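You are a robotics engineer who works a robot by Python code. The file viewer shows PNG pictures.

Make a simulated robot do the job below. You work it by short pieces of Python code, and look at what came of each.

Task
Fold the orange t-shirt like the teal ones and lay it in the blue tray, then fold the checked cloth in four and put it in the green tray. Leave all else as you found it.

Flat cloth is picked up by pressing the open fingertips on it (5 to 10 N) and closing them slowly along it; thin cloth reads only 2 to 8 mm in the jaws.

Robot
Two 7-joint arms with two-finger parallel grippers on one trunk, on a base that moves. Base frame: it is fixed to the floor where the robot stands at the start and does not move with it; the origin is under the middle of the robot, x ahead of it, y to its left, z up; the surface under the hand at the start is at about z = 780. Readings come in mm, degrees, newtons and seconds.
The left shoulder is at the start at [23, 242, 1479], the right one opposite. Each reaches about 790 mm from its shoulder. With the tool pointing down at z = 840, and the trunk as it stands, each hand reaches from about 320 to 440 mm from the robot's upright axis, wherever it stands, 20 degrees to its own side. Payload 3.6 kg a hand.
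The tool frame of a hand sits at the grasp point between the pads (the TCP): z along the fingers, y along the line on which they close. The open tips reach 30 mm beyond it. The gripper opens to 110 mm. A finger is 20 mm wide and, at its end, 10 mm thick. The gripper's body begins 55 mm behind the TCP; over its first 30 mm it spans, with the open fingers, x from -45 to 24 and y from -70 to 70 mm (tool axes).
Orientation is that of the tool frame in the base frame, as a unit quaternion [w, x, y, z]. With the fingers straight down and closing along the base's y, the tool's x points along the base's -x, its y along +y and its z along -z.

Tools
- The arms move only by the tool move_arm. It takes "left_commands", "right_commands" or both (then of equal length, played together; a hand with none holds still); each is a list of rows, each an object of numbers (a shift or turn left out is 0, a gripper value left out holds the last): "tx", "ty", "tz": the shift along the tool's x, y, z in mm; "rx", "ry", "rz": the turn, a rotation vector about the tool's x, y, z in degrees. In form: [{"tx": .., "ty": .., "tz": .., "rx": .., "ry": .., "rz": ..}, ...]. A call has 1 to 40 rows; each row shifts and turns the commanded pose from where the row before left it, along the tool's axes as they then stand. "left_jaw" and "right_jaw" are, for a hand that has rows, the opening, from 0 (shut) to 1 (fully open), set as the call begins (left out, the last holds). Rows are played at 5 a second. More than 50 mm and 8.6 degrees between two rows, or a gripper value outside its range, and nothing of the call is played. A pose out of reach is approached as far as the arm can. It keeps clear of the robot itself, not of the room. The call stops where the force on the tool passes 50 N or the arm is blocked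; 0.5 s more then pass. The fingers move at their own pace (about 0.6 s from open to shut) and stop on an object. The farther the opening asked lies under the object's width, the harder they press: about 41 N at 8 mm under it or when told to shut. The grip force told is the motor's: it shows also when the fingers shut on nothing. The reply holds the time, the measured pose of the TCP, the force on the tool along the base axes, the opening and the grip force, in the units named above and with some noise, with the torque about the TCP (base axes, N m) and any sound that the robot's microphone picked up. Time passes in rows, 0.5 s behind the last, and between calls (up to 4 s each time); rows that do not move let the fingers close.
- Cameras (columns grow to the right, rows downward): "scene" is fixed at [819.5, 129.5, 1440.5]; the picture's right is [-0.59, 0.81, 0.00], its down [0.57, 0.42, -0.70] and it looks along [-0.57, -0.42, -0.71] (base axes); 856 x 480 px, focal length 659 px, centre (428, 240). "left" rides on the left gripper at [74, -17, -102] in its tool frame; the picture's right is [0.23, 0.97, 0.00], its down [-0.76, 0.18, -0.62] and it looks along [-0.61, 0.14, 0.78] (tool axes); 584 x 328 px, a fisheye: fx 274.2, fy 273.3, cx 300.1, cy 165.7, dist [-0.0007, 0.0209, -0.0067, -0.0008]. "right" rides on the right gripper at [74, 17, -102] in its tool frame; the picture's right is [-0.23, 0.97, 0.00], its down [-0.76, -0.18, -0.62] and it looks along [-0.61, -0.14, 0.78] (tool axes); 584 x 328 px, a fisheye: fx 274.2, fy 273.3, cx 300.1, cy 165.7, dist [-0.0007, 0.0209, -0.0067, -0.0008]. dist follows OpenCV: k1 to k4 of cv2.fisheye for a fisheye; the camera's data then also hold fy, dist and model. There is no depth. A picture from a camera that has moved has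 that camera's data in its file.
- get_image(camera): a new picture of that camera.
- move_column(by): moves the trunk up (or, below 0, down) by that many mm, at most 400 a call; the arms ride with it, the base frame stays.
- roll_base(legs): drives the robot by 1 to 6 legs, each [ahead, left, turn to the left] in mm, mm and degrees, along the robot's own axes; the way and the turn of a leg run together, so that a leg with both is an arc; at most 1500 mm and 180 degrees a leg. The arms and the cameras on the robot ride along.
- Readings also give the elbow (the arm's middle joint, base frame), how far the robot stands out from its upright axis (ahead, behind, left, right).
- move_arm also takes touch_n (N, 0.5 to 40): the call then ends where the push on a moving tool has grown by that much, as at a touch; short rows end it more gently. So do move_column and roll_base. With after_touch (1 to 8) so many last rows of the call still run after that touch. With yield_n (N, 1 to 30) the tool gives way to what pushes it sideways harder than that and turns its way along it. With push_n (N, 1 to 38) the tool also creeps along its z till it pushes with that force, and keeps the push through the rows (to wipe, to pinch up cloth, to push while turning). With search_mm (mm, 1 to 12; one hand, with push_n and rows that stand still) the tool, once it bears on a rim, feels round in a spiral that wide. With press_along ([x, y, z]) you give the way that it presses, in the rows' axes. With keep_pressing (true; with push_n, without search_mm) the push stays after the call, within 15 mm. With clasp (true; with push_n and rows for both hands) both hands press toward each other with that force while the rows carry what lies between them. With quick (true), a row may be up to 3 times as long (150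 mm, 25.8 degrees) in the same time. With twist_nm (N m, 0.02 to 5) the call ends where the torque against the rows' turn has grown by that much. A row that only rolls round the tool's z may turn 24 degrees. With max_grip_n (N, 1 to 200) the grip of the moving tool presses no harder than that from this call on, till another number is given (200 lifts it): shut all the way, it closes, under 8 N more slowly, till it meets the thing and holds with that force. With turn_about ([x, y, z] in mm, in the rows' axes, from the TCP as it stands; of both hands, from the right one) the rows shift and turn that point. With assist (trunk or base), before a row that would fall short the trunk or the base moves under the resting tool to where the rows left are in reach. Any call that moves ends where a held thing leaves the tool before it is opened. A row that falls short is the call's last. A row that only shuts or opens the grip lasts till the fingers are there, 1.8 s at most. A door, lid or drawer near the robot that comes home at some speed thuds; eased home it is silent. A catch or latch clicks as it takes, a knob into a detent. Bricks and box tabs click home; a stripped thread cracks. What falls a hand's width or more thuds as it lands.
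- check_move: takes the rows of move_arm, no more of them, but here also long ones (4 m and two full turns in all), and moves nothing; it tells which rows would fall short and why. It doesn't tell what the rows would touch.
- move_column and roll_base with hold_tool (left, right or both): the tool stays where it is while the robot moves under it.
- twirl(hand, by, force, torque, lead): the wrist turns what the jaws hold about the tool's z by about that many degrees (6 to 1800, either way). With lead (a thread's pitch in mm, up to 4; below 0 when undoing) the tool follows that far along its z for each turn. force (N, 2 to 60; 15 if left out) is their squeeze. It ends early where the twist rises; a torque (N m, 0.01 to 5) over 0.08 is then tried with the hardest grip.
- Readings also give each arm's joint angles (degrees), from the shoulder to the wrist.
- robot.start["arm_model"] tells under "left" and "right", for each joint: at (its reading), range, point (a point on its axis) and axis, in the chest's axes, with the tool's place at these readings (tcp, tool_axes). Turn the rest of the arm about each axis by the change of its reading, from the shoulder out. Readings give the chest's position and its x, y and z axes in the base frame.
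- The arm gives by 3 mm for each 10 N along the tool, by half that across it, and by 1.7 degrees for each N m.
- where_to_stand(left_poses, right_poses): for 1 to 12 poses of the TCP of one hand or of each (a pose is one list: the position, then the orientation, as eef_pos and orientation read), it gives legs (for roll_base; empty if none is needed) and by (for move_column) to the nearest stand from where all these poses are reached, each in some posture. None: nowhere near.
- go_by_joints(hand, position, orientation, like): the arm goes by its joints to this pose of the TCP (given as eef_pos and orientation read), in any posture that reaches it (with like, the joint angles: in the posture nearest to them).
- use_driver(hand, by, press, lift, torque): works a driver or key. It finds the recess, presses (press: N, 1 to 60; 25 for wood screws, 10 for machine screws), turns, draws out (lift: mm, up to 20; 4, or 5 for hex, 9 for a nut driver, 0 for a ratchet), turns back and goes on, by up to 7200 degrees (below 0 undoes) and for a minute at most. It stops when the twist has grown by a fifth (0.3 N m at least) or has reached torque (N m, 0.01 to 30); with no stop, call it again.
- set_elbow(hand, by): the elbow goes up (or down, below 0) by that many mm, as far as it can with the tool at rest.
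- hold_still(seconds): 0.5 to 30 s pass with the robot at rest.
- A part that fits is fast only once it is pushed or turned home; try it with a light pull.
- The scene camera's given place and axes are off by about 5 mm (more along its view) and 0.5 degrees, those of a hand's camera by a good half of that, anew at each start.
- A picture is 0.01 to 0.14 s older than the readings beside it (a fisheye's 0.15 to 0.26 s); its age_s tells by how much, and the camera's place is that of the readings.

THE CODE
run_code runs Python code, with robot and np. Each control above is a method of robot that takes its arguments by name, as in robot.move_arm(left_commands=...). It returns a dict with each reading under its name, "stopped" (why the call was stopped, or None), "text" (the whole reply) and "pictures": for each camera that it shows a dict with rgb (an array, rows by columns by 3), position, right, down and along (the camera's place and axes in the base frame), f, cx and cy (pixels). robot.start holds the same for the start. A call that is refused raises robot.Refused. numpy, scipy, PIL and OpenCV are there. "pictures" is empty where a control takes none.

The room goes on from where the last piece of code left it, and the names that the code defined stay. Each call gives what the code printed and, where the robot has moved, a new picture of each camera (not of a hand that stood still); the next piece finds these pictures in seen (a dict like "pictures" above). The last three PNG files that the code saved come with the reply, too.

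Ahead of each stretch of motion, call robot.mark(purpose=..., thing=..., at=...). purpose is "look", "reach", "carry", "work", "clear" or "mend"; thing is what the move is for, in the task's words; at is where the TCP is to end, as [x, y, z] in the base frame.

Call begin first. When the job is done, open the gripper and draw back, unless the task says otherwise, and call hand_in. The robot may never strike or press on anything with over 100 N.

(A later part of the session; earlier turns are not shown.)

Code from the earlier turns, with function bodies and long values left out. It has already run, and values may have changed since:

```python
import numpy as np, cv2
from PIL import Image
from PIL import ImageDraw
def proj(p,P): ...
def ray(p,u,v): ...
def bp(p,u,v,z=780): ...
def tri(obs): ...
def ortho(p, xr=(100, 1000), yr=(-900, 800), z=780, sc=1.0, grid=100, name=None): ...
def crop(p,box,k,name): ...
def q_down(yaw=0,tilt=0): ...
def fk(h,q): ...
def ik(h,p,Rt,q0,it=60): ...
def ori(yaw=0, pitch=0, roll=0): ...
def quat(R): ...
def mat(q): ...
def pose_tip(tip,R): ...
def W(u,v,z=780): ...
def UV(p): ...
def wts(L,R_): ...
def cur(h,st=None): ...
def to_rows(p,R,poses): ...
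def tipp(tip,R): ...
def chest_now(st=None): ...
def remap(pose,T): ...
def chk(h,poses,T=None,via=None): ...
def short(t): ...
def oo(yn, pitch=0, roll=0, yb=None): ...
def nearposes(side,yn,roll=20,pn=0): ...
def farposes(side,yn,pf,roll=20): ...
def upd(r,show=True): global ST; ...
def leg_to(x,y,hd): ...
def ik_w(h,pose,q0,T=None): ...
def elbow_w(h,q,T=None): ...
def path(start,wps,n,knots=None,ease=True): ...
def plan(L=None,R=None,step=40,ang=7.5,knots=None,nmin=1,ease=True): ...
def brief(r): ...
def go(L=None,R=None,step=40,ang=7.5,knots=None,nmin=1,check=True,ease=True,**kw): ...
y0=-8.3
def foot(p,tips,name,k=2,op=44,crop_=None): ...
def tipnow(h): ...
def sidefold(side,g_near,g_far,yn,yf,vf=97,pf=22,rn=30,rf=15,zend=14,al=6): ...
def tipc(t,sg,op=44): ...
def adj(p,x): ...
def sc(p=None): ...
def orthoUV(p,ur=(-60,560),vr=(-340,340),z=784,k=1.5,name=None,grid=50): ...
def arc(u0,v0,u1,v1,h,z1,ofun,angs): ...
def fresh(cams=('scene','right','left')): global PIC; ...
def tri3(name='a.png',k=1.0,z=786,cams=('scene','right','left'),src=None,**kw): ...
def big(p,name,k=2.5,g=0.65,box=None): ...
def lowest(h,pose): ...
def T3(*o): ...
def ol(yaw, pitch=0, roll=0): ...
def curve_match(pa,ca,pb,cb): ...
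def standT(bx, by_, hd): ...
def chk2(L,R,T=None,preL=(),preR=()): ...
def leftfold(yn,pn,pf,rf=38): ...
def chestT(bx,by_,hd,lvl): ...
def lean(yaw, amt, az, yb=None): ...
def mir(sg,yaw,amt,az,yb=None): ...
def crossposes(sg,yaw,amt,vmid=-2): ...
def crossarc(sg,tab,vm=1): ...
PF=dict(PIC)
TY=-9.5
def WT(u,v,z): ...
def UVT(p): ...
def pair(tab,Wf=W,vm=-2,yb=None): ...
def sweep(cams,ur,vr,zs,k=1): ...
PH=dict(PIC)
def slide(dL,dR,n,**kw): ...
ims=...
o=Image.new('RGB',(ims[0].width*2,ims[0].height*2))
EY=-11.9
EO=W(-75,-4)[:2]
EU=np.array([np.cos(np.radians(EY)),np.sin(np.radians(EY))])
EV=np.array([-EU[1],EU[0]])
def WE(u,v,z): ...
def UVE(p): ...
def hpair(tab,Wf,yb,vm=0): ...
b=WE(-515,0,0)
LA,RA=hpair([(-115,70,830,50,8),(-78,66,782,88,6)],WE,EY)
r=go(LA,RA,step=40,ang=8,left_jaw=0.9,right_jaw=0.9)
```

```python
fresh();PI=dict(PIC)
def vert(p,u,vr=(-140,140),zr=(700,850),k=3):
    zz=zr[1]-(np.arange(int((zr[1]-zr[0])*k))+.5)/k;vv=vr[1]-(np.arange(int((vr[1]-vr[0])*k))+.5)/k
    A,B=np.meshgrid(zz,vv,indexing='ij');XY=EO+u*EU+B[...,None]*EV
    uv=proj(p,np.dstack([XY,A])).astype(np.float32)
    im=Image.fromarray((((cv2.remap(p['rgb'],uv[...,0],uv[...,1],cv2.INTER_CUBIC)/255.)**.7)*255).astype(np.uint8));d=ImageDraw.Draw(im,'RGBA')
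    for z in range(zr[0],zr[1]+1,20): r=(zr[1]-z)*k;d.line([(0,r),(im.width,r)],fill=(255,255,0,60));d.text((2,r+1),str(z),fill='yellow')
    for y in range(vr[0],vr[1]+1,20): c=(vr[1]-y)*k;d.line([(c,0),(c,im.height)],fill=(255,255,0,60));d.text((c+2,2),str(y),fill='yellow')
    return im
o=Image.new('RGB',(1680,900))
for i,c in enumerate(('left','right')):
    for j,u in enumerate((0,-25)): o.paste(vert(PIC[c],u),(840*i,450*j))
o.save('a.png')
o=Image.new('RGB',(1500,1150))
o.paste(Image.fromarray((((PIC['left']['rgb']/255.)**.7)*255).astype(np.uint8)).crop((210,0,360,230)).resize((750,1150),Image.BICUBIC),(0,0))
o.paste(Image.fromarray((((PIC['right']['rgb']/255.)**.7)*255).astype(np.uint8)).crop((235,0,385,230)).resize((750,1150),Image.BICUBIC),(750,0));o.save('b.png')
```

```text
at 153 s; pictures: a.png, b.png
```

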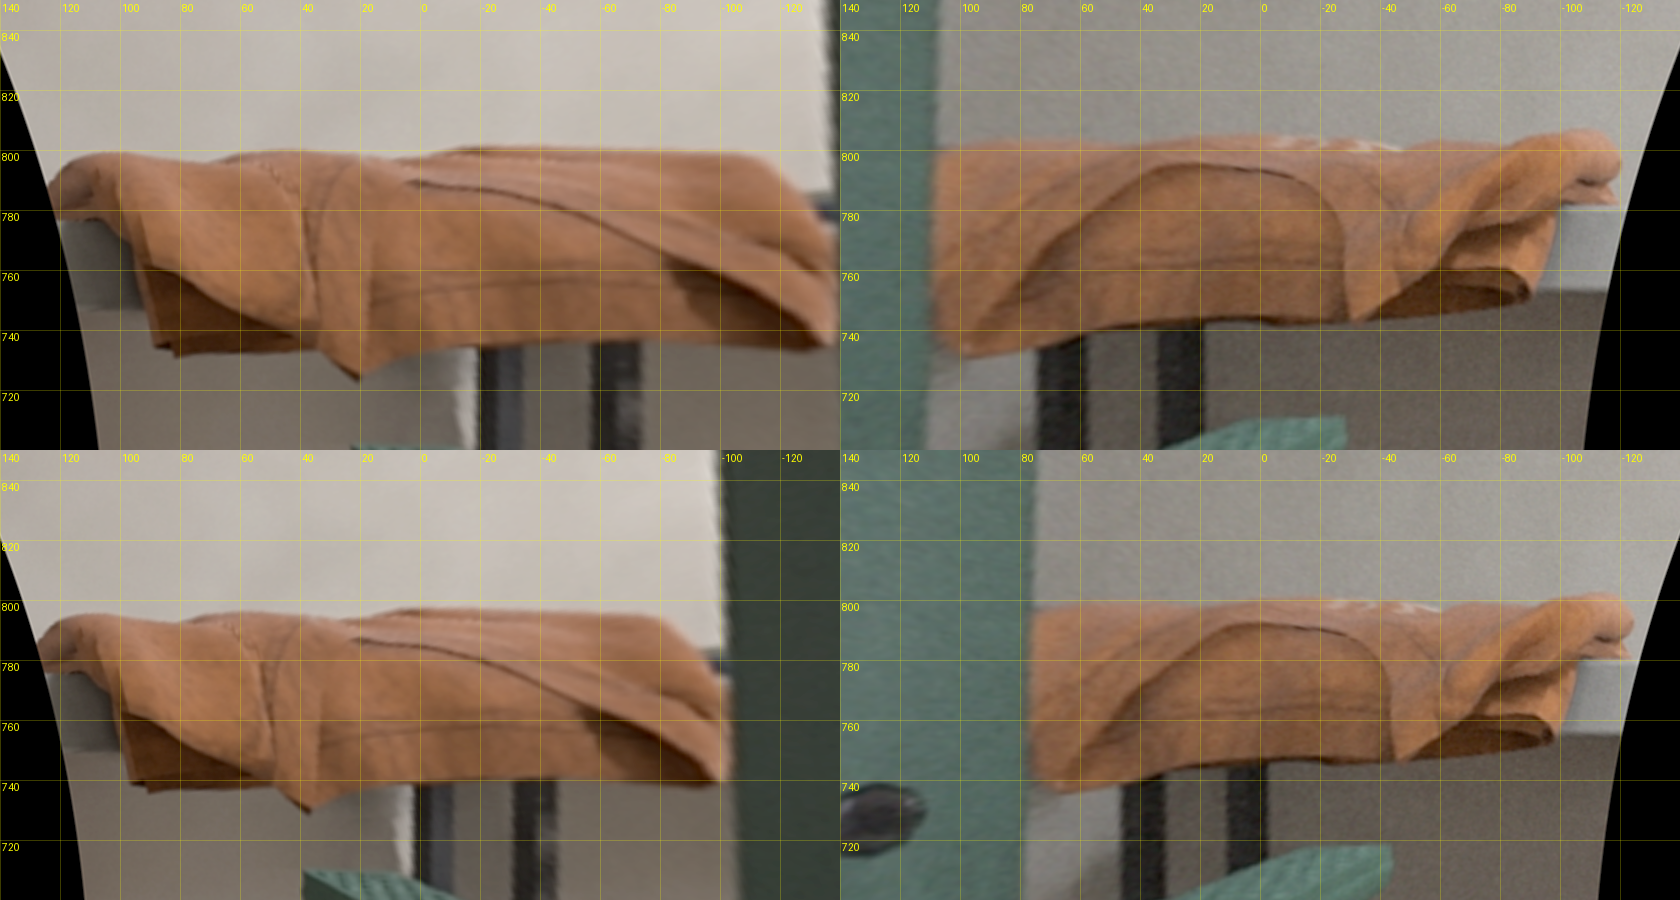

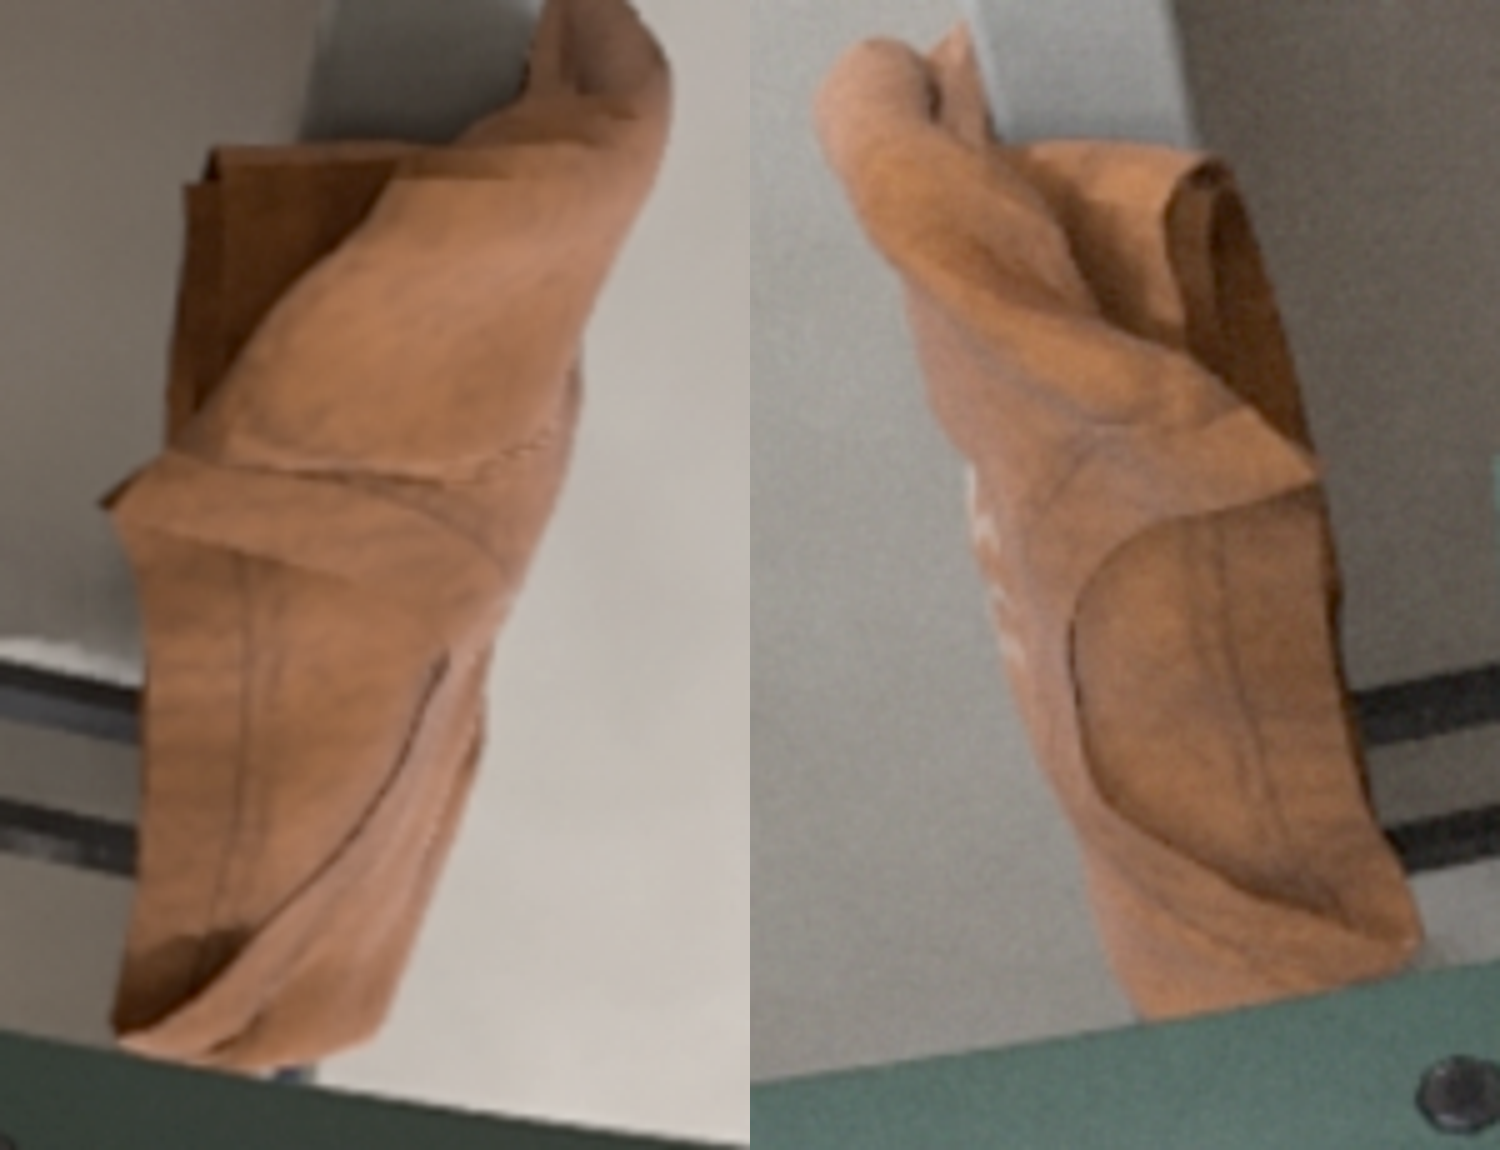

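```python
Lc_,Rc_=PI['left'],PI['right']
for n,o in dict(neckL=[(Lc_,230.4,100.4),(Rc_,368,188.6)],neckR=[(Lc_,233,208),(Rc_,348.5,94)]).items():
    X,e=tri(o);print(n,UVE(X).round(0),round(X[2]),np.round(e,1))
LA=[tipp(WE(-50,68,773),oo(-90,90,0,EY-5)),tipp(WE(16,68,772),oo(-90,90,0,EY-5))]
RA=[tipp(WE(-50,-68,777),oo(90,90,0,EY+5)),tipp(WE(12,-68,778),oo(90,90,0,EY+5))]
r=go(LA,RA,step=18,knots=[0,.35,1])
fresh()
o=Image.new('RGB',(1700,1000))
o.paste(Image.fromarray((((PIC['left']['rgb']/255.)**.7)*255).astype(np.uint8)).crop((170,40,382,290)).resize((848,1000),Image.BICUBIC),(0,0))
o.paste(Image.fromarray((((PIC['right']['rgb']/255.)**.7)*255).astype(np.uint8)).crop((210,40,422,290)).resize((848,1000),Image.BICUBIC),(850,0));o.save('b.png')
```

```text
neckL [-42.  48.] 737 [3.4 3.4]
neckR [-52. -62.] 747 [3. 3.]
7 rows
{'time': 155.5, 'stopped': None, 'left_eef_pos': [197.9, 4.9, 772.5], 'left_ft_force': [-1.3, 0.6, 0.3], 'left_opening': 98.6, 'left_joint angles': [65.8, 16.0, -124.7, 89.0, -2.7, -113.5, 74.5], 'left_elbow': [73.0, 272.0, 963.0], 'right_eef_pos': [164.7, -132.9, 777.6], 'right_ft_force': [-2.1, 1.6, -2.4], 'right_opening': 99.0, 'right_joint angles': [57.5, 21.0, -112.1, 91.0, -15.7, -105.7, 63.2], 'right_elbow': [-86.9, -342.1, 938.0]}
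{"left joints allow a turn about the tool's z of": [270.0, -140.0], "right joints allow a turn about the tool's z of": [140.0, -270.0]}
at 156 s; pictures: scene, right, left, b.png
```

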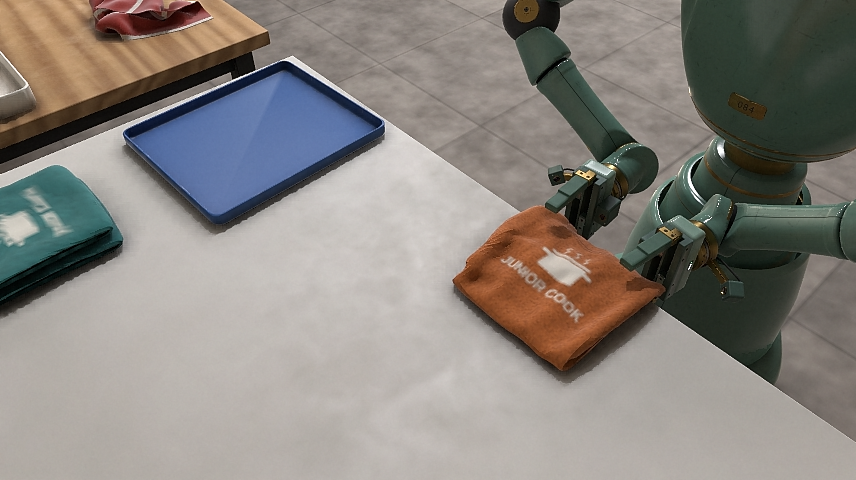

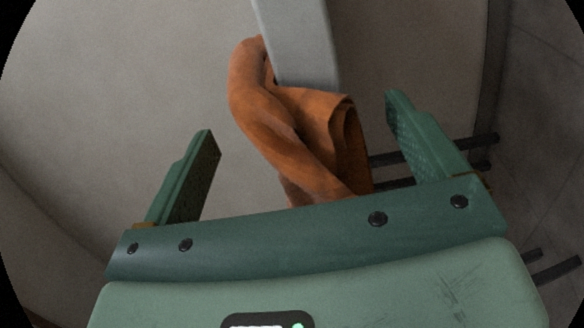

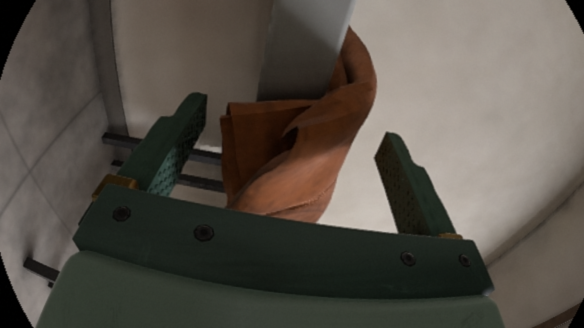

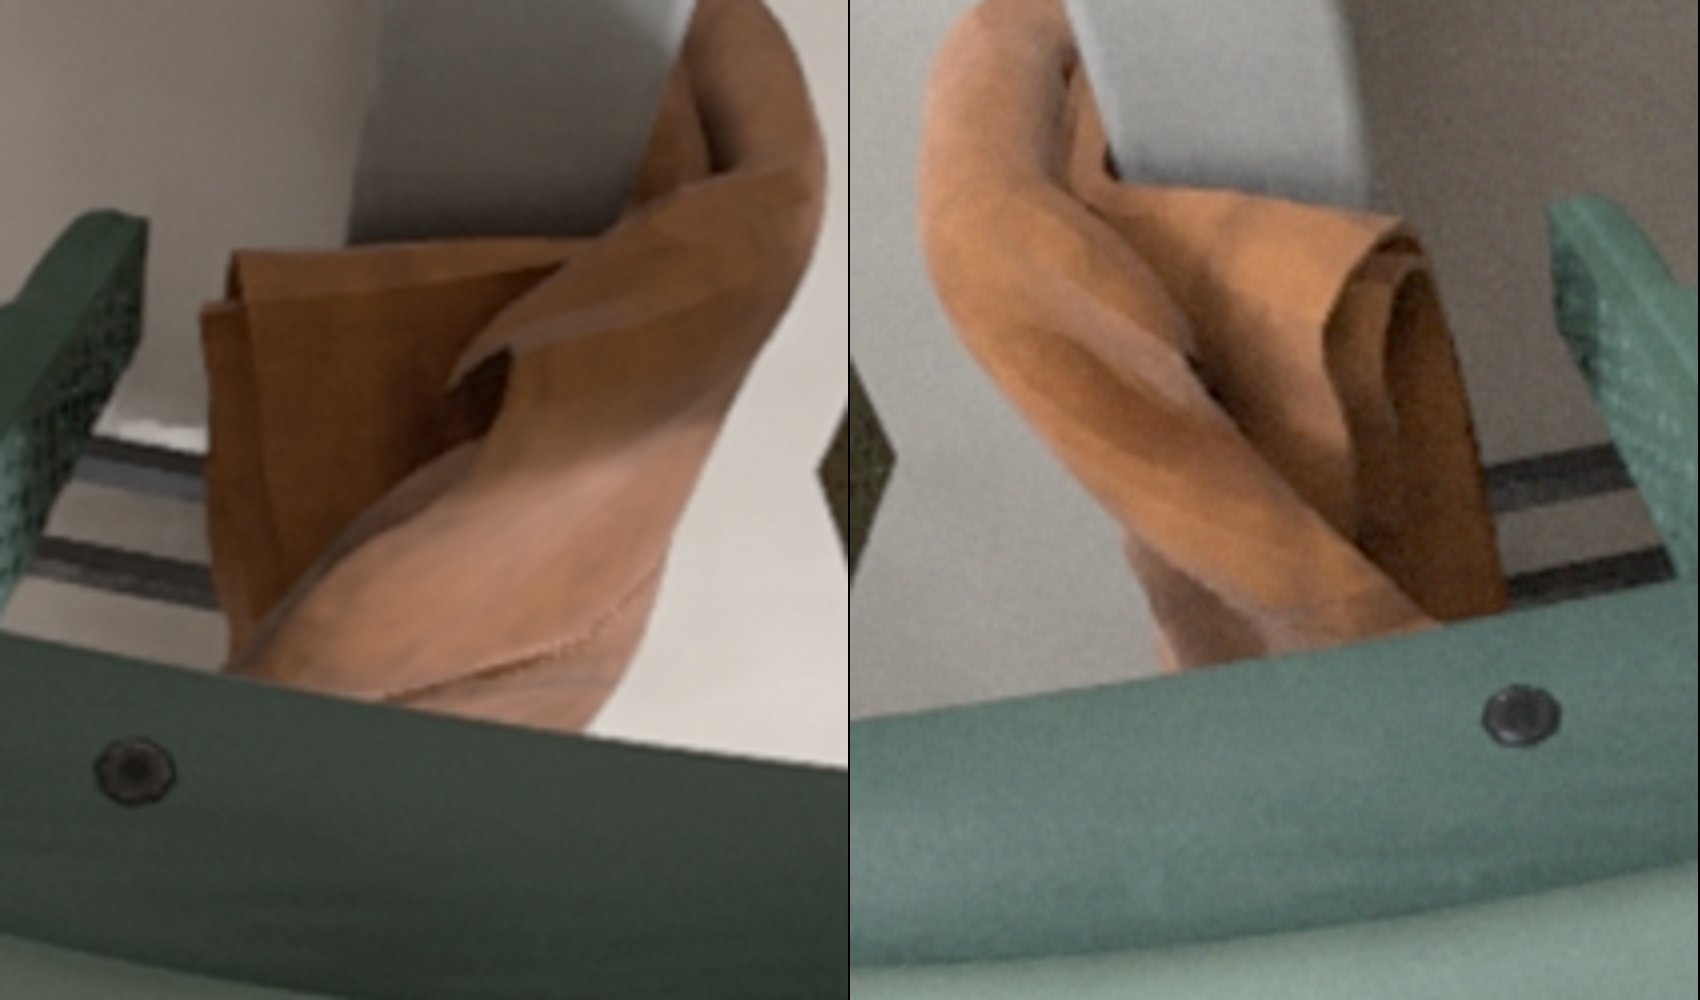

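```python
PJ=dict(PIC)
def TE(*o):
    X,e=tri(o);return UVE(X).round(0),round(X[2]),np.round(e,1)
print('L hem corner',TE((PI['left'],210+215/5,147/5),(PJ['left'],170+235/4,40+253/4)))
print('L hem outer layer',TE((PI['left'],210+185/5,185/5),(PJ['left'],170+203/4,40+315/4)))
print('L shoulder corner',TE((PI['left'],210+395/5,180/5),(PJ['left'],170+450/4,40+380/4)))
print('R hem corner',TE((PI['right'],235+(1215-750)/5,158/5),(PJ['right'],210+(1398-850)/4,40+217/4)))
print('R hem flap',TE((PI['right'],235+(1165-750)/5,215/5),(PJ['right'],210+(1323-850)/4,40+335/4)))
def face(p,top,bot):
    for u in(-8,-4,0,4,8):
        zs=[]
        for uv in(top,bot):
            d=ray(p,*uv);t=(u-UVE(p['position'])[0])/(d[:2]@EU);zs.append(round((p['position']+t*d)[2],1))
        print('   ',u,zs)
print('left');face(PJ['left'],(170+665/4,40+100/4),(170+372/4,40+100/4));face(PI['left'],(210+533/5,40/5),(210+318/5,40/5))
print('right');face(PJ['right'],(210+(1100-850)/4,40+100/4),(210+(1355-850)/4,40+100/4));face(PI['right'],(235+(980-750)/5,50/5),(235+(1180-750)/5,50/5))
```

```text
L hem corner (array([-17.,  94.]), 738, array([0.1, 0.1]))
L hem outer layer (array([-22.,  89.]), 736, array([0.4, 0.4]))
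L shoulder corner (array([-40., 101.]), 762, array([1.8, 1.8]))
R hem corner (array([-10., -93.]), 751, array([0.2, 0.2]))
R hem flap (array([-29., -92.]), 761, array([0.2, 0.2]))
left
    -8 [np.float64(776.3), np.float64(748.4)]
    -4 [np.float64(777.1), np.float64(748.2)]
    0 [np.float64(777.9), np.float64(747.9)]
    4 [np.float64(778.8), np.float64(747.6)]
    8 [np.float64(779.6), np.float64(747.3)]
    -8 [np.float64(776.6), np.float64(747.9)]
    -4 [np.float64(776.7), np.float64(747.5)]
    0 [np.float64(776.9), np.float64(747.1)]
    4 [np.float64(777.0), np.float64(746.6)]
    8 [np.float64(777.2), np.float64(746.2)]
right
    -8 [np.float64(778.9), np.float64(753.5)]
    -4 [np.float64(779.6), np.float64(753.2)]
    0 [np.float64(780.3), np.float64(753.0)]
    4 [np.float64(781.1), np.float64(752.8)]
    8 [np.float64(781.8), np.float64(752.5)]
    -8 [np.float64(780.2), np.float64(753.3)]
    -4 [np.float64(780.4), np.float64(753.0)]
    0 [np.float64(780.6), np.float64(752.6)]
    4 [np.float64(780.8), np.float64(752.3)]
    8 [np.float64(781.0), np.float64(751.9)]
at 156 s; pictures: none, as the robot has not moved
```

```python
oL=oo(-90,90,0,EY-5);oR=oo(90,90,0,EY+5)
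LA=[tipp(WE(u,68,z),oL) for u,z in[(12,786),(3,790),(-5,794)]]
RA=[tipp(WE(u,-68,z),oR) for u,z in[(5,790),(0,797),(-3,801)]]
r=go(LA,RA,step=7,knots=[0,.4,.7,1],touch_n=8)
print(UVE(tipnow('left')[0]),UVE(tipnow('right')[0]),tipnow('left')[0][2],tipnow('right')[0][2])
```

```text
7 rows
{'time': 157.7, 'stopped': None, 'left_eef_pos': [177.1, 9.3, 793.5], 'left_ft_force': [-0.8, 0.6, 0.6], 'left_opening': 98.6, 'left_joint angles': [64.8, 18.8, -122.1, 96.6, -2.7, -118.5, 71.8], 'left_elbow': [70.1, 287.0, 960.8], 'right_eef_pos': [149.4, -129.3, 800.5], 'right_ft_force': [-1.6, 1.4, -2.2], 'right_opening': 99.0, 'right_joint angles': [57.8, 23.6, -111.1, 98.6, -15.0, -108.4, 59.1], 'right_elbow': [-91.0, -354.0, 942.0]}
{"left joints allow a turn about the tool's z of": [270.0, -150.0], "right joints allow a turn about the tool's z of": [150.0, -270.0]}
[-5.04727069 68.30387842] [ -3.59519558 -67.87190139] 793.6782221038658 800.482337718417
at 158 s; pictures: scene, right, left
```

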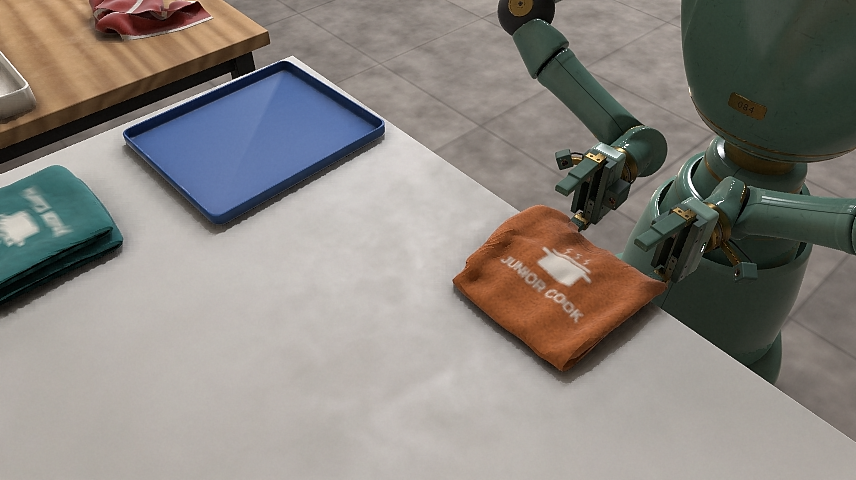

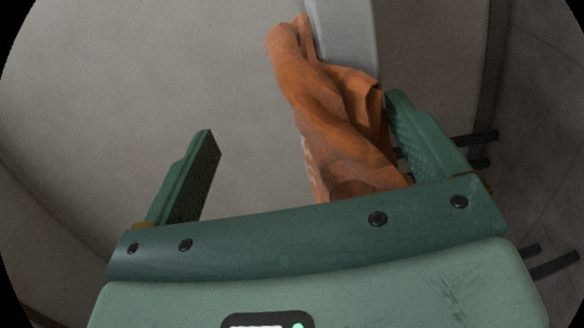

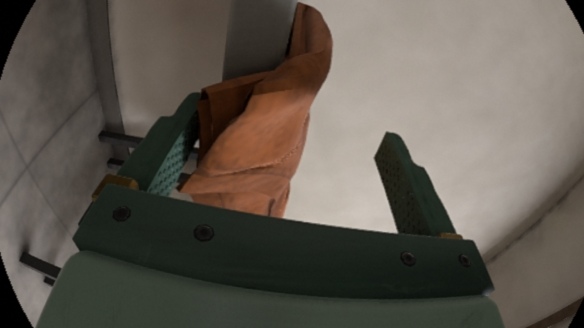

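```python
r=go([tipp(WE(-8,68,792),oL)],[tipp(WE(-7,-68,797),oR)],nmin=2,left_jaw=0.5,right_jaw=0.5)
fresh()
def two(bl,br,name='b.png',k=5,g=.65):
    a=Image.fromarray((((PIC['left']['rgb']/255.)**g)*255).astype(np.uint8)).crop(bl);b=Image.fromarray((((PIC['right']['rgb']/255.)**g)*255).astype(np.uint8)).crop(br)
    o=Image.new('RGB',((a.width+b.width)*k,max(a.height,b.height)*k));o.paste(a.resize((a.width*k,a.height*k),Image.BICUBIC),(0,0));o.paste(b.resize((b.width*k,b.height*k),Image.BICUBIC),(a.width*k,0));o.save(name)
two((200,30,365,220),(235,30,400,220))
```

```text
2 rows
{'time': 159.3, 'stopped': None, 'left_eef_pos': [174.7, 9.3, 793.1], 'left_ft_force': [-0.9, 0.2, 0.1], 'left_opening': 55.2, 'left_joint angles': [64.8, 19.0, -122.2, 97.2, -2.9, -118.2, 71.8], 'left_elbow': [69.9, 287.9, 960.9], 'right_eef_pos': [146.7, -128.8, 796.9], 'right_ft_force': [-2.0, 1.4, -2.1], 'right_opening': 54.8, 'right_joint angles': [57.1, 23.6, -111.0, 98.3, -15.5, -108.4, 59.9], 'right_elbow': [-94.0, -354.2, 938.8]}
{"left joints allow a turn about the tool's z of": [270.0, -150.0], "right joints allow a turn about the tool's z of": [150.0, -270.0]}
at 159 s; pictures: scene, right, left, b.png
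```

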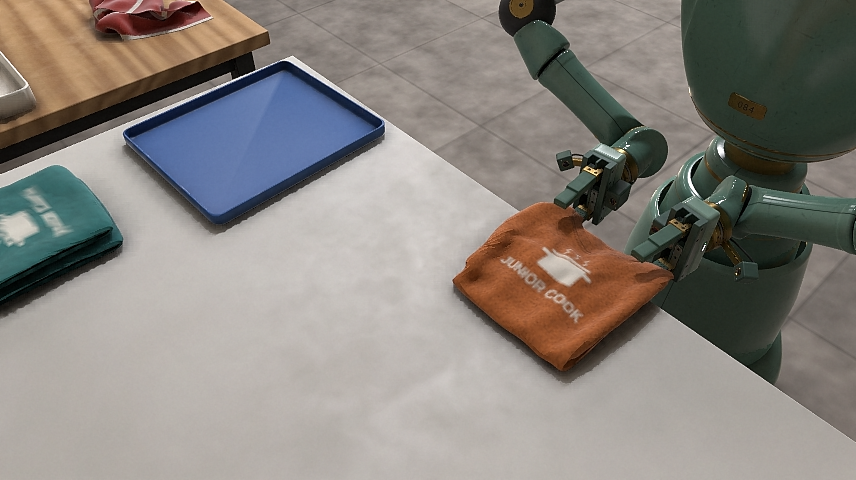

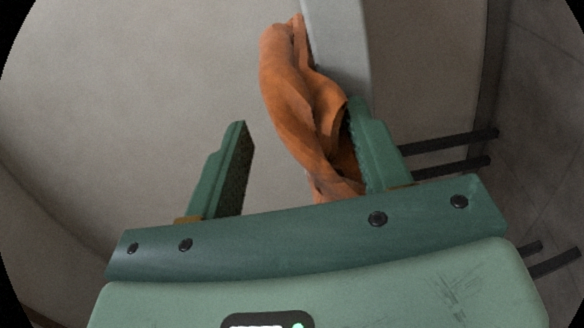

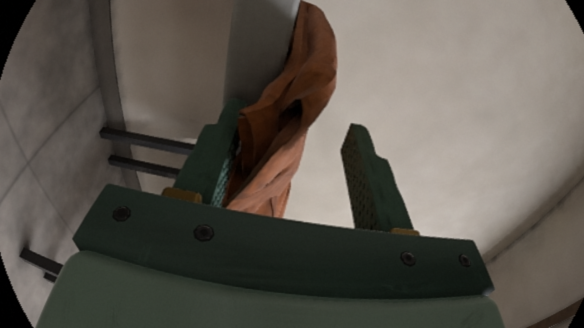

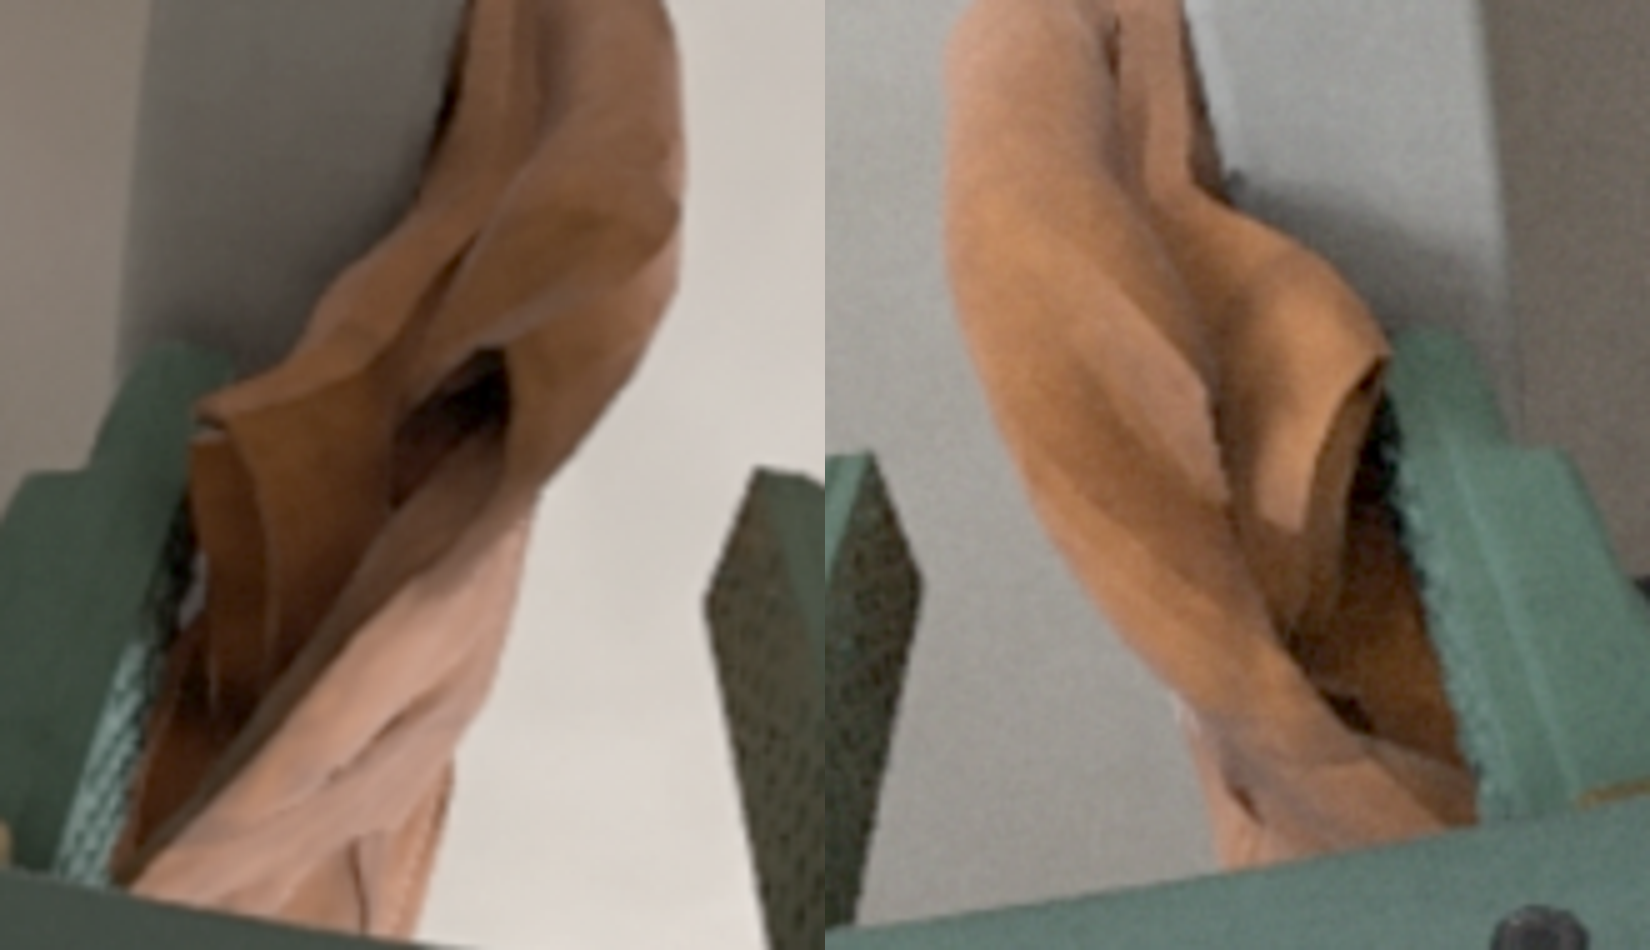

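```python
r=go([tipp(WE(-7,68,792),oL)],[tipp(WE(-6,-68,793),oR)],nmin=4,left_jaw=0,right_jaw=0)
print(r['left_grip_force'],r['right_grip_force'])
assert r['left_opening']>3 and r['right_opening']>3
robot.mark(purpose='carry',thing='folded orange t-shirt to the blue tray',at=list(map(float,WT(-115,66,825))))
LA,RA=hpair([(-3,68,830,84,5),(20,68,885,74,6)],WE,EY)
r=go(LA,RA,step=24,ang=5)
fresh();two((200,0,400,220),(200,0,400,220),k=4)
```

```text
4 rows
{'time': 160.7, 'stopped': None, 'left_eef_pos': [174.5, 9.8, 791.9], 'left_ft_force': [-0.9, 0.0, 0.4], 'left_opening': 9.2, 'left_joint angles': [64.6, 19.0, -122.2, 96.9, -3.1, -118.2, 71.6], 'left_elbow': [69.9, 287.9, 960.9], 'right_eef_pos': [147.2, -128.7, 792.4], 'right_ft_force': [-2.3, 1.6, -1.6], 'right_opening': 8.8, 'right_joint angles': [56.4, 23.1, -110.8, 96.8, -16.1, -108.5, 60.4], 'right_elbow': [-94.9, -351.1, 936.0]}
{"left joints allow a turn about the tool's z of": [270.0, -150.0], "right joints allow a turn about the tool's z of": [150.0, -270.0]}
9.5 7.3
6 rows
{'time': 163.3, 'stopped': None, 'left_eef_pos': [202.7, 4.3, 891.8], 'left_ft_force': [-1.2, 0.3, -0.6], 'left_opening': 7.4, 'left_joint angles': [82.0, 26.4, -114.1, 119.2, 20.7, -109.9, 54.4], 'left_elbow': [112.0, 317.1, 1049.0], 'right_eef_pos': [173.1, -135.2, 893.9], 'right_ft_force': [-1.8, 1.4, -2.5], 'right_opening': 7.0, 'right_joint angles': [70.3, 30.5, -100.8, 119.9, 13.0, -104.5, 40.3], 'right_elbow': [-67.9, -392.9, 1005.0]}
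{"left joints allow a turn about the tool's z of": [260.0, -220.0], "right joints allow a turn about the tool's z of": [220.0, -260.0]}
at 164 s; pictures: scene, right, left, b.png
```

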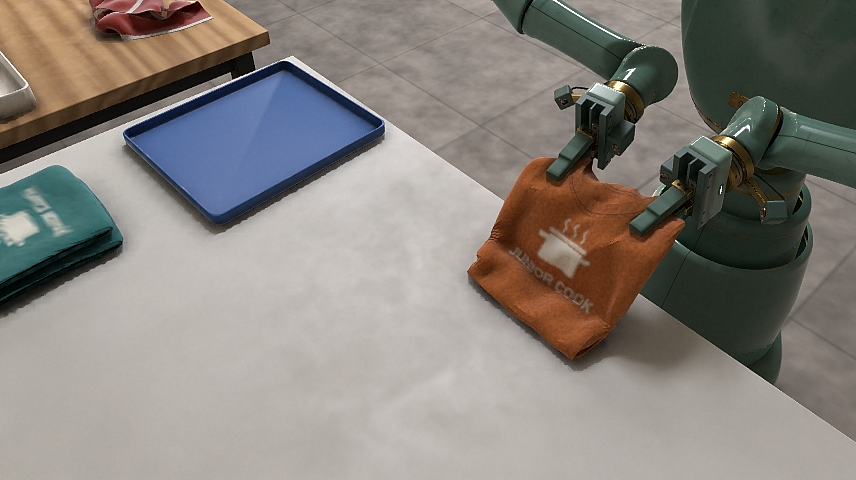

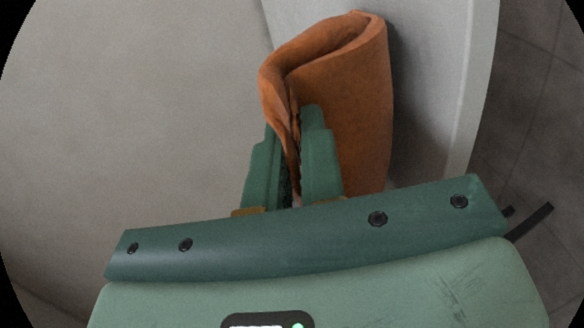

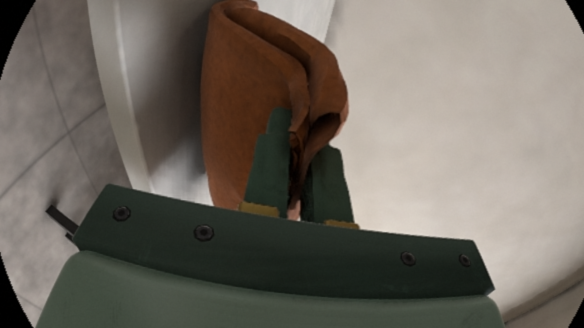

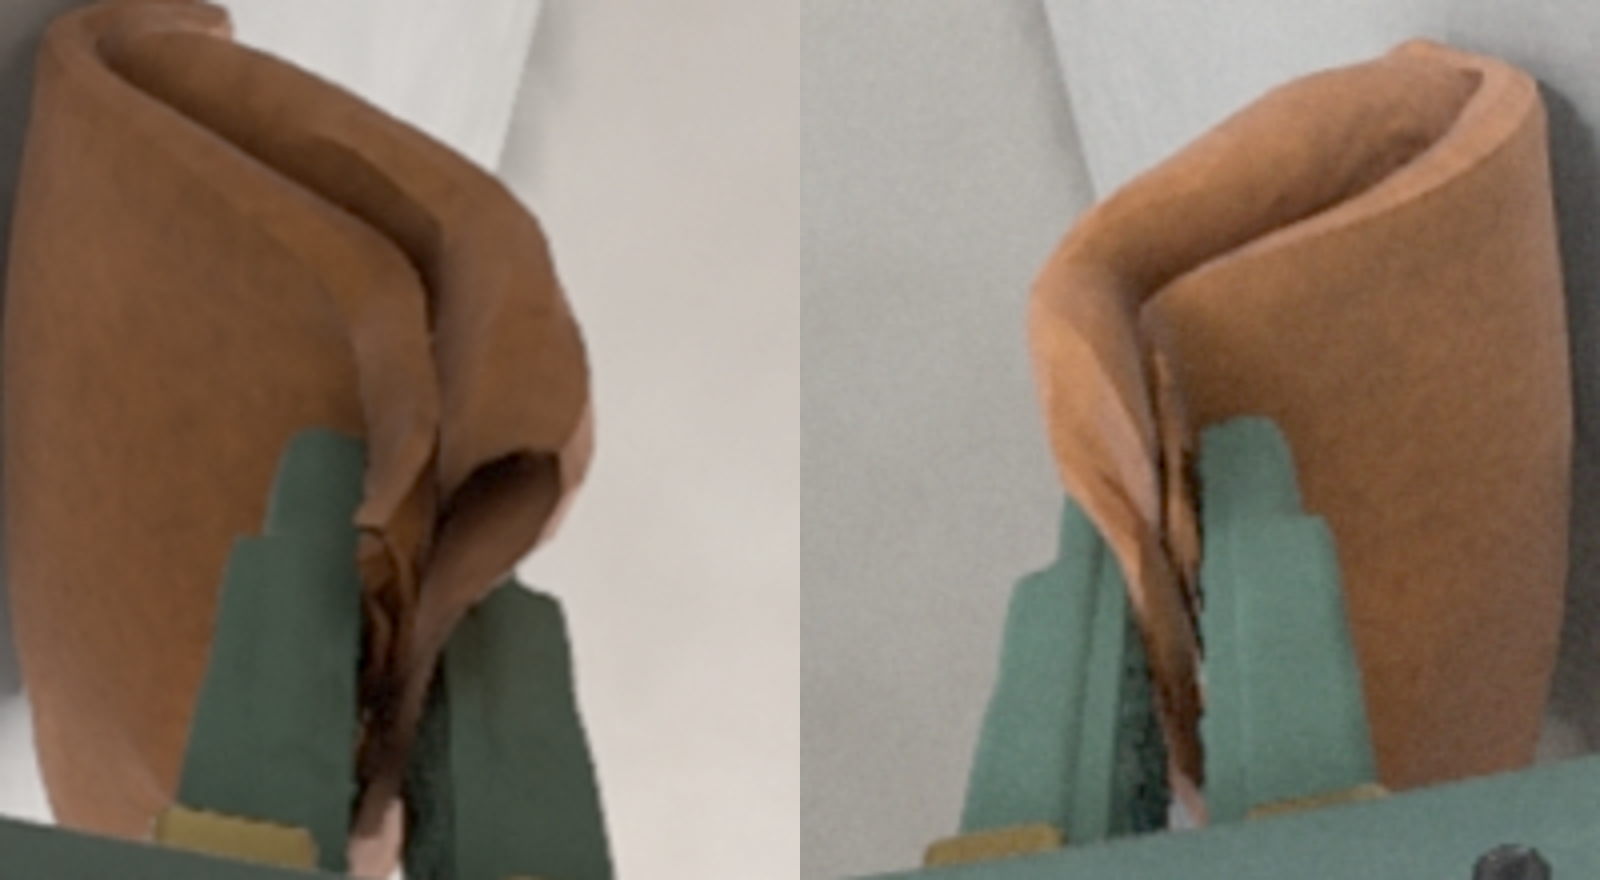

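```python
LA,RA=hpair([(55,68,955,60,7),(88,68,1028,46,8)],WE,EY)
b=WT(-540,0,0);T2=standT(b[0],b[1],TY)
tabC=[(68,68,965,45,8),(45,68,925,44,8),(-10,68,880,44,8),(-60,68,835,44,8),(-82,68,803,44,8),(-120,68,845,40,8)]
LC_,RC_=hpair(tabC,WT,TY);print(chk2(LC_,RC_,T2,LA,RA),[round(lowest('left',p)) for p in LC_])
r=go(LA,RA,step=30,ang=6)
lg=leg_to(b[0],b[1],TY);print(lg)
r=upd(robot.roll_base(legs=[lg]),False);brief(r);print(r['robot x, y, heading'])
print(UVT(tipnow('left')[0]),UVT(tipnow('right')[0]),tipnow('left')[0][2])
```

```text
OK [976, 938, 893, 848, 816, 865]
8 rows
{'time': 167.3, 'stopped': None, 'left_eef_pos': [276.8, -11.6, 1048.9], 'left_ft_force': [-1.0, 0.1, -1.1], 'left_opening': 7.2, 'left_joint angles': [110.9, 28.5, -96.6, 108.6, 78.9, -87.5, 15.6], 'left_elbow': [125.1, 323.0, 1199.9], 'right_eef_pos': [246.9, -149.9, 1049.4], 'right_ft_force': [-1.0, 0.8, -2.5], 'right_opening': 6.8, 'right_joint angles': [97.0, 28.9, -80.3, 109.3, 77.1, -100.2, 12.1], 'right_elbow': [-23.0, -395.1, 1138.0]}
{"left joints allow a turn about the tool's z of": [190.0, -160.0], "right joints allow a turn about the tool's z of": [210.0, -190.0]}
[167.7202085096939, -554.6718976002539, 2.6999999999999993]
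{'time': 170.5, 'stopped': None, 'left_eef_pos': [342.0, -555.4, 1049.2], 'left_ft_force': [-0.9, -0.2, -1.2], 'left_opening': 7.2, 'left_joint angles': [110.9, 28.5, -96.6, 108.6, 78.7, -87.5, 15.7], 'left_elbow': [171.9, -229.0, 1200.1], 'right_eef_pos': [319.3, -694.5, 1048.6], 'right_ft_force': [-0.9, 0.2, -2.1], 'right_opening': 6.8, 'right_joint angles': [96.9, 28.8, -80.3, 109.3, 76.9, -100.2, 12.3], 'right_elbow': [63.1, -952.1, 1138.0]}
{}
[-248.8, -531.4, -8.8]
[69.3995517  73.88351352] [ 70.01892696 -60.99153007] 1028.3274569653274
at 171 s; pictures: scene, right, left
```

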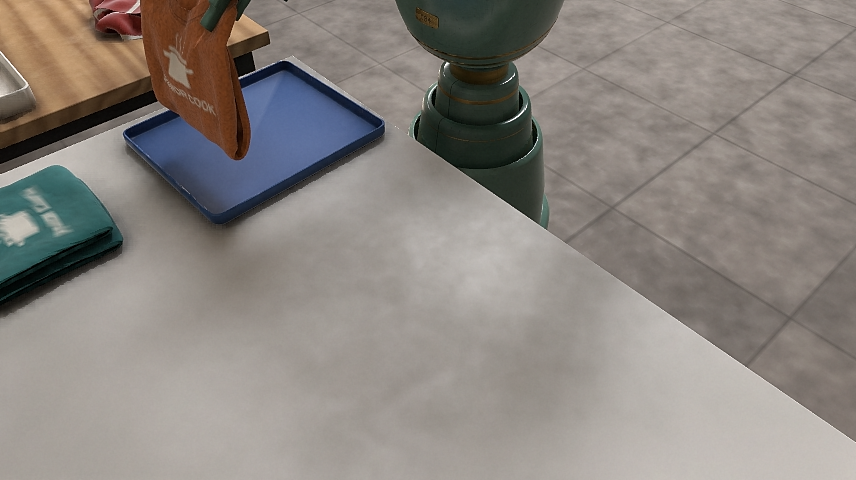

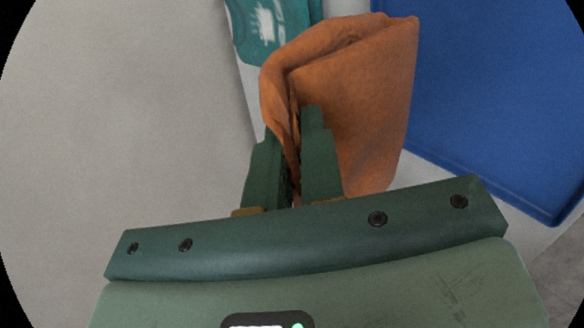

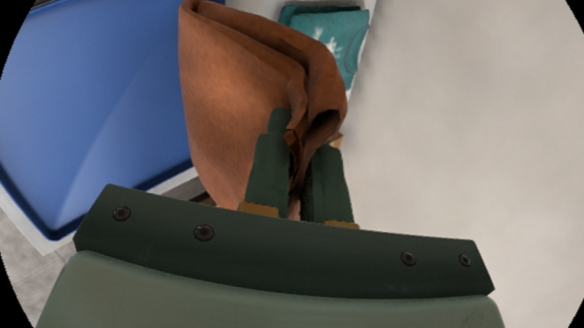

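```python
fresh();Sc=sc(PIC['scene'])
def TT(*o):
    X,e=tri(o);return UVT(X).round(0),round(X[2]),np.round(e,1)
print('left bottom',TT((Sc,238,160),(PIC['left'],183,3)))
print('right bottom',TT((Sc,158,99),(PIC['right'],417,17)))
print('tray near right',TT((Sc,288,61),(PIC['left'],53,240)),'near left',TT((Sc,385,124),(PIC['right'],556,226)))
big(PIC['scene'],'a.png',4,0.8,(100,0,400,240))
```

```text
left bottom (array([ 85., 108.]), 850, array([4.3, 4.3]))
right bottom (array([ 90., -88.]), 864, array([13.1, 13.1]))
tray near right (array([-159., -137.]), 810, array([4.7, 4.7])) near left (array([-164.,  131.]), 800, array([2.9, 2.9]))
at 171 s; pictures: a.png
```

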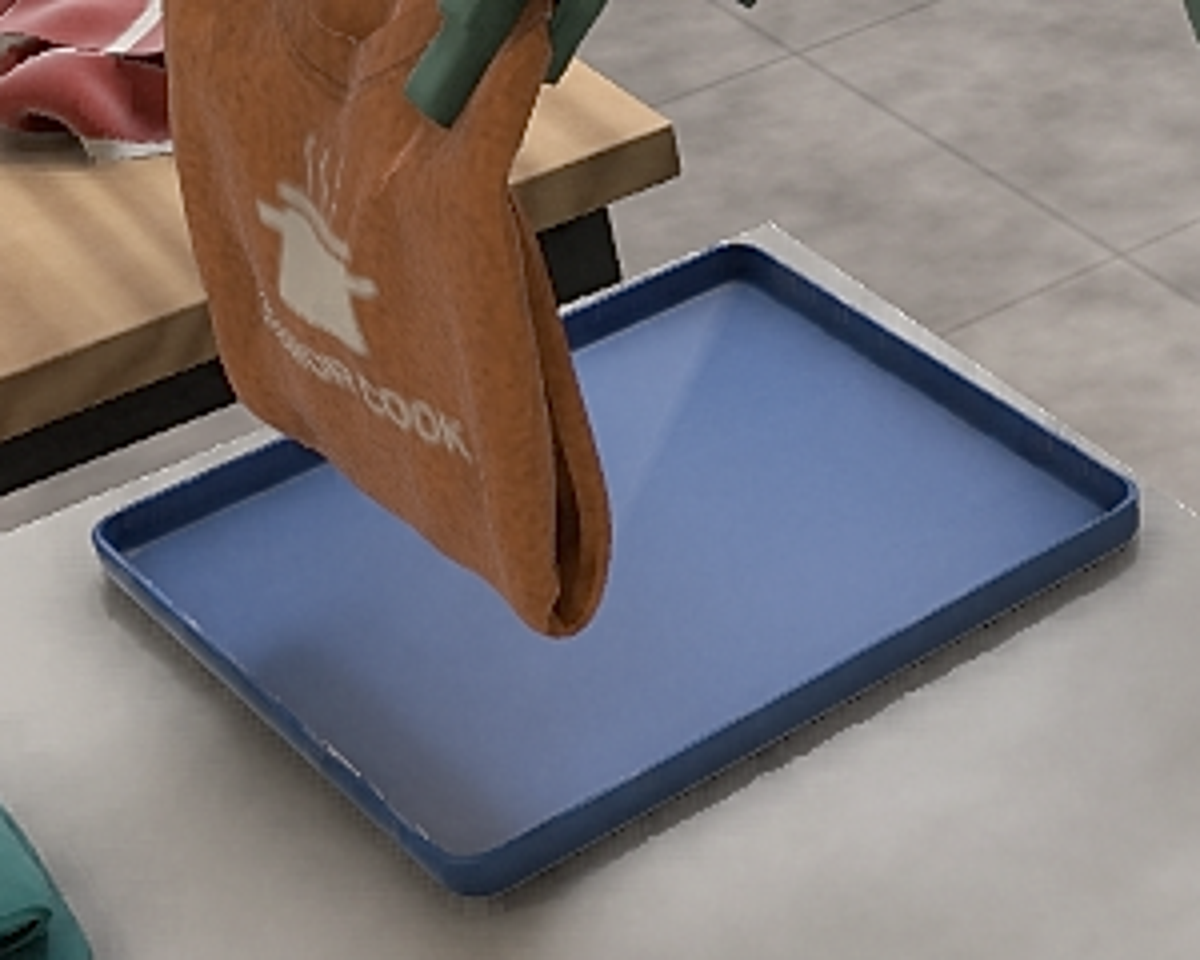

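```python
tabC=[(108,67.5,990,46,8),(100,67.5,960,45,8),(55,67.5,920,44,8),(0,67.5,872,44,8),(-45,67.5,830,44,8),(-70,67.5,803,44,8)]
LC_,RC_=hpair(tabC,WT,TY,-3)
robot.mark(purpose='carry',thing='folded orange t-shirt into the blue tray',at=list(map(float,LC_[-1][0])))
r=go(LC_,RC_,step=24,ang=5)
fresh();big(PIC['scene'],'a.png',4,0.8,(100,0,400,240))
```

```text
17 rows
{'time': 175.3, 'stopped': None, 'left_eef_pos': [203.5, -540.3, 825.4], 'left_ft_force': [-0.5, 0.1, 0.7], 'left_opening': 7.2, 'left_joint angles': [82.5, 25.9, -112.2, 122.7, 46.0, -100.0, 45.0], 'left_elbow': [161.0, -238.0, 1051.0], 'right_eef_pos': [179.9, -679.1, 825.9], 'right_ft_force': [-0.4, 0.5, -1.1], 'right_opening': 7.0, 'right_joint angles': [67.6, 32.1, -97.0, 124.7, 42.0, -104.5, 33.9], 'right_elbow': [7.0, -960.2, 996.9]}
{"left joints allow a turn about the tool's z of": [250.0, -210.0], "right joints allow a turn about the tool's z of": [210.0, -250.0]}
at 176 s; pictures: scene, right, left, a.png
```

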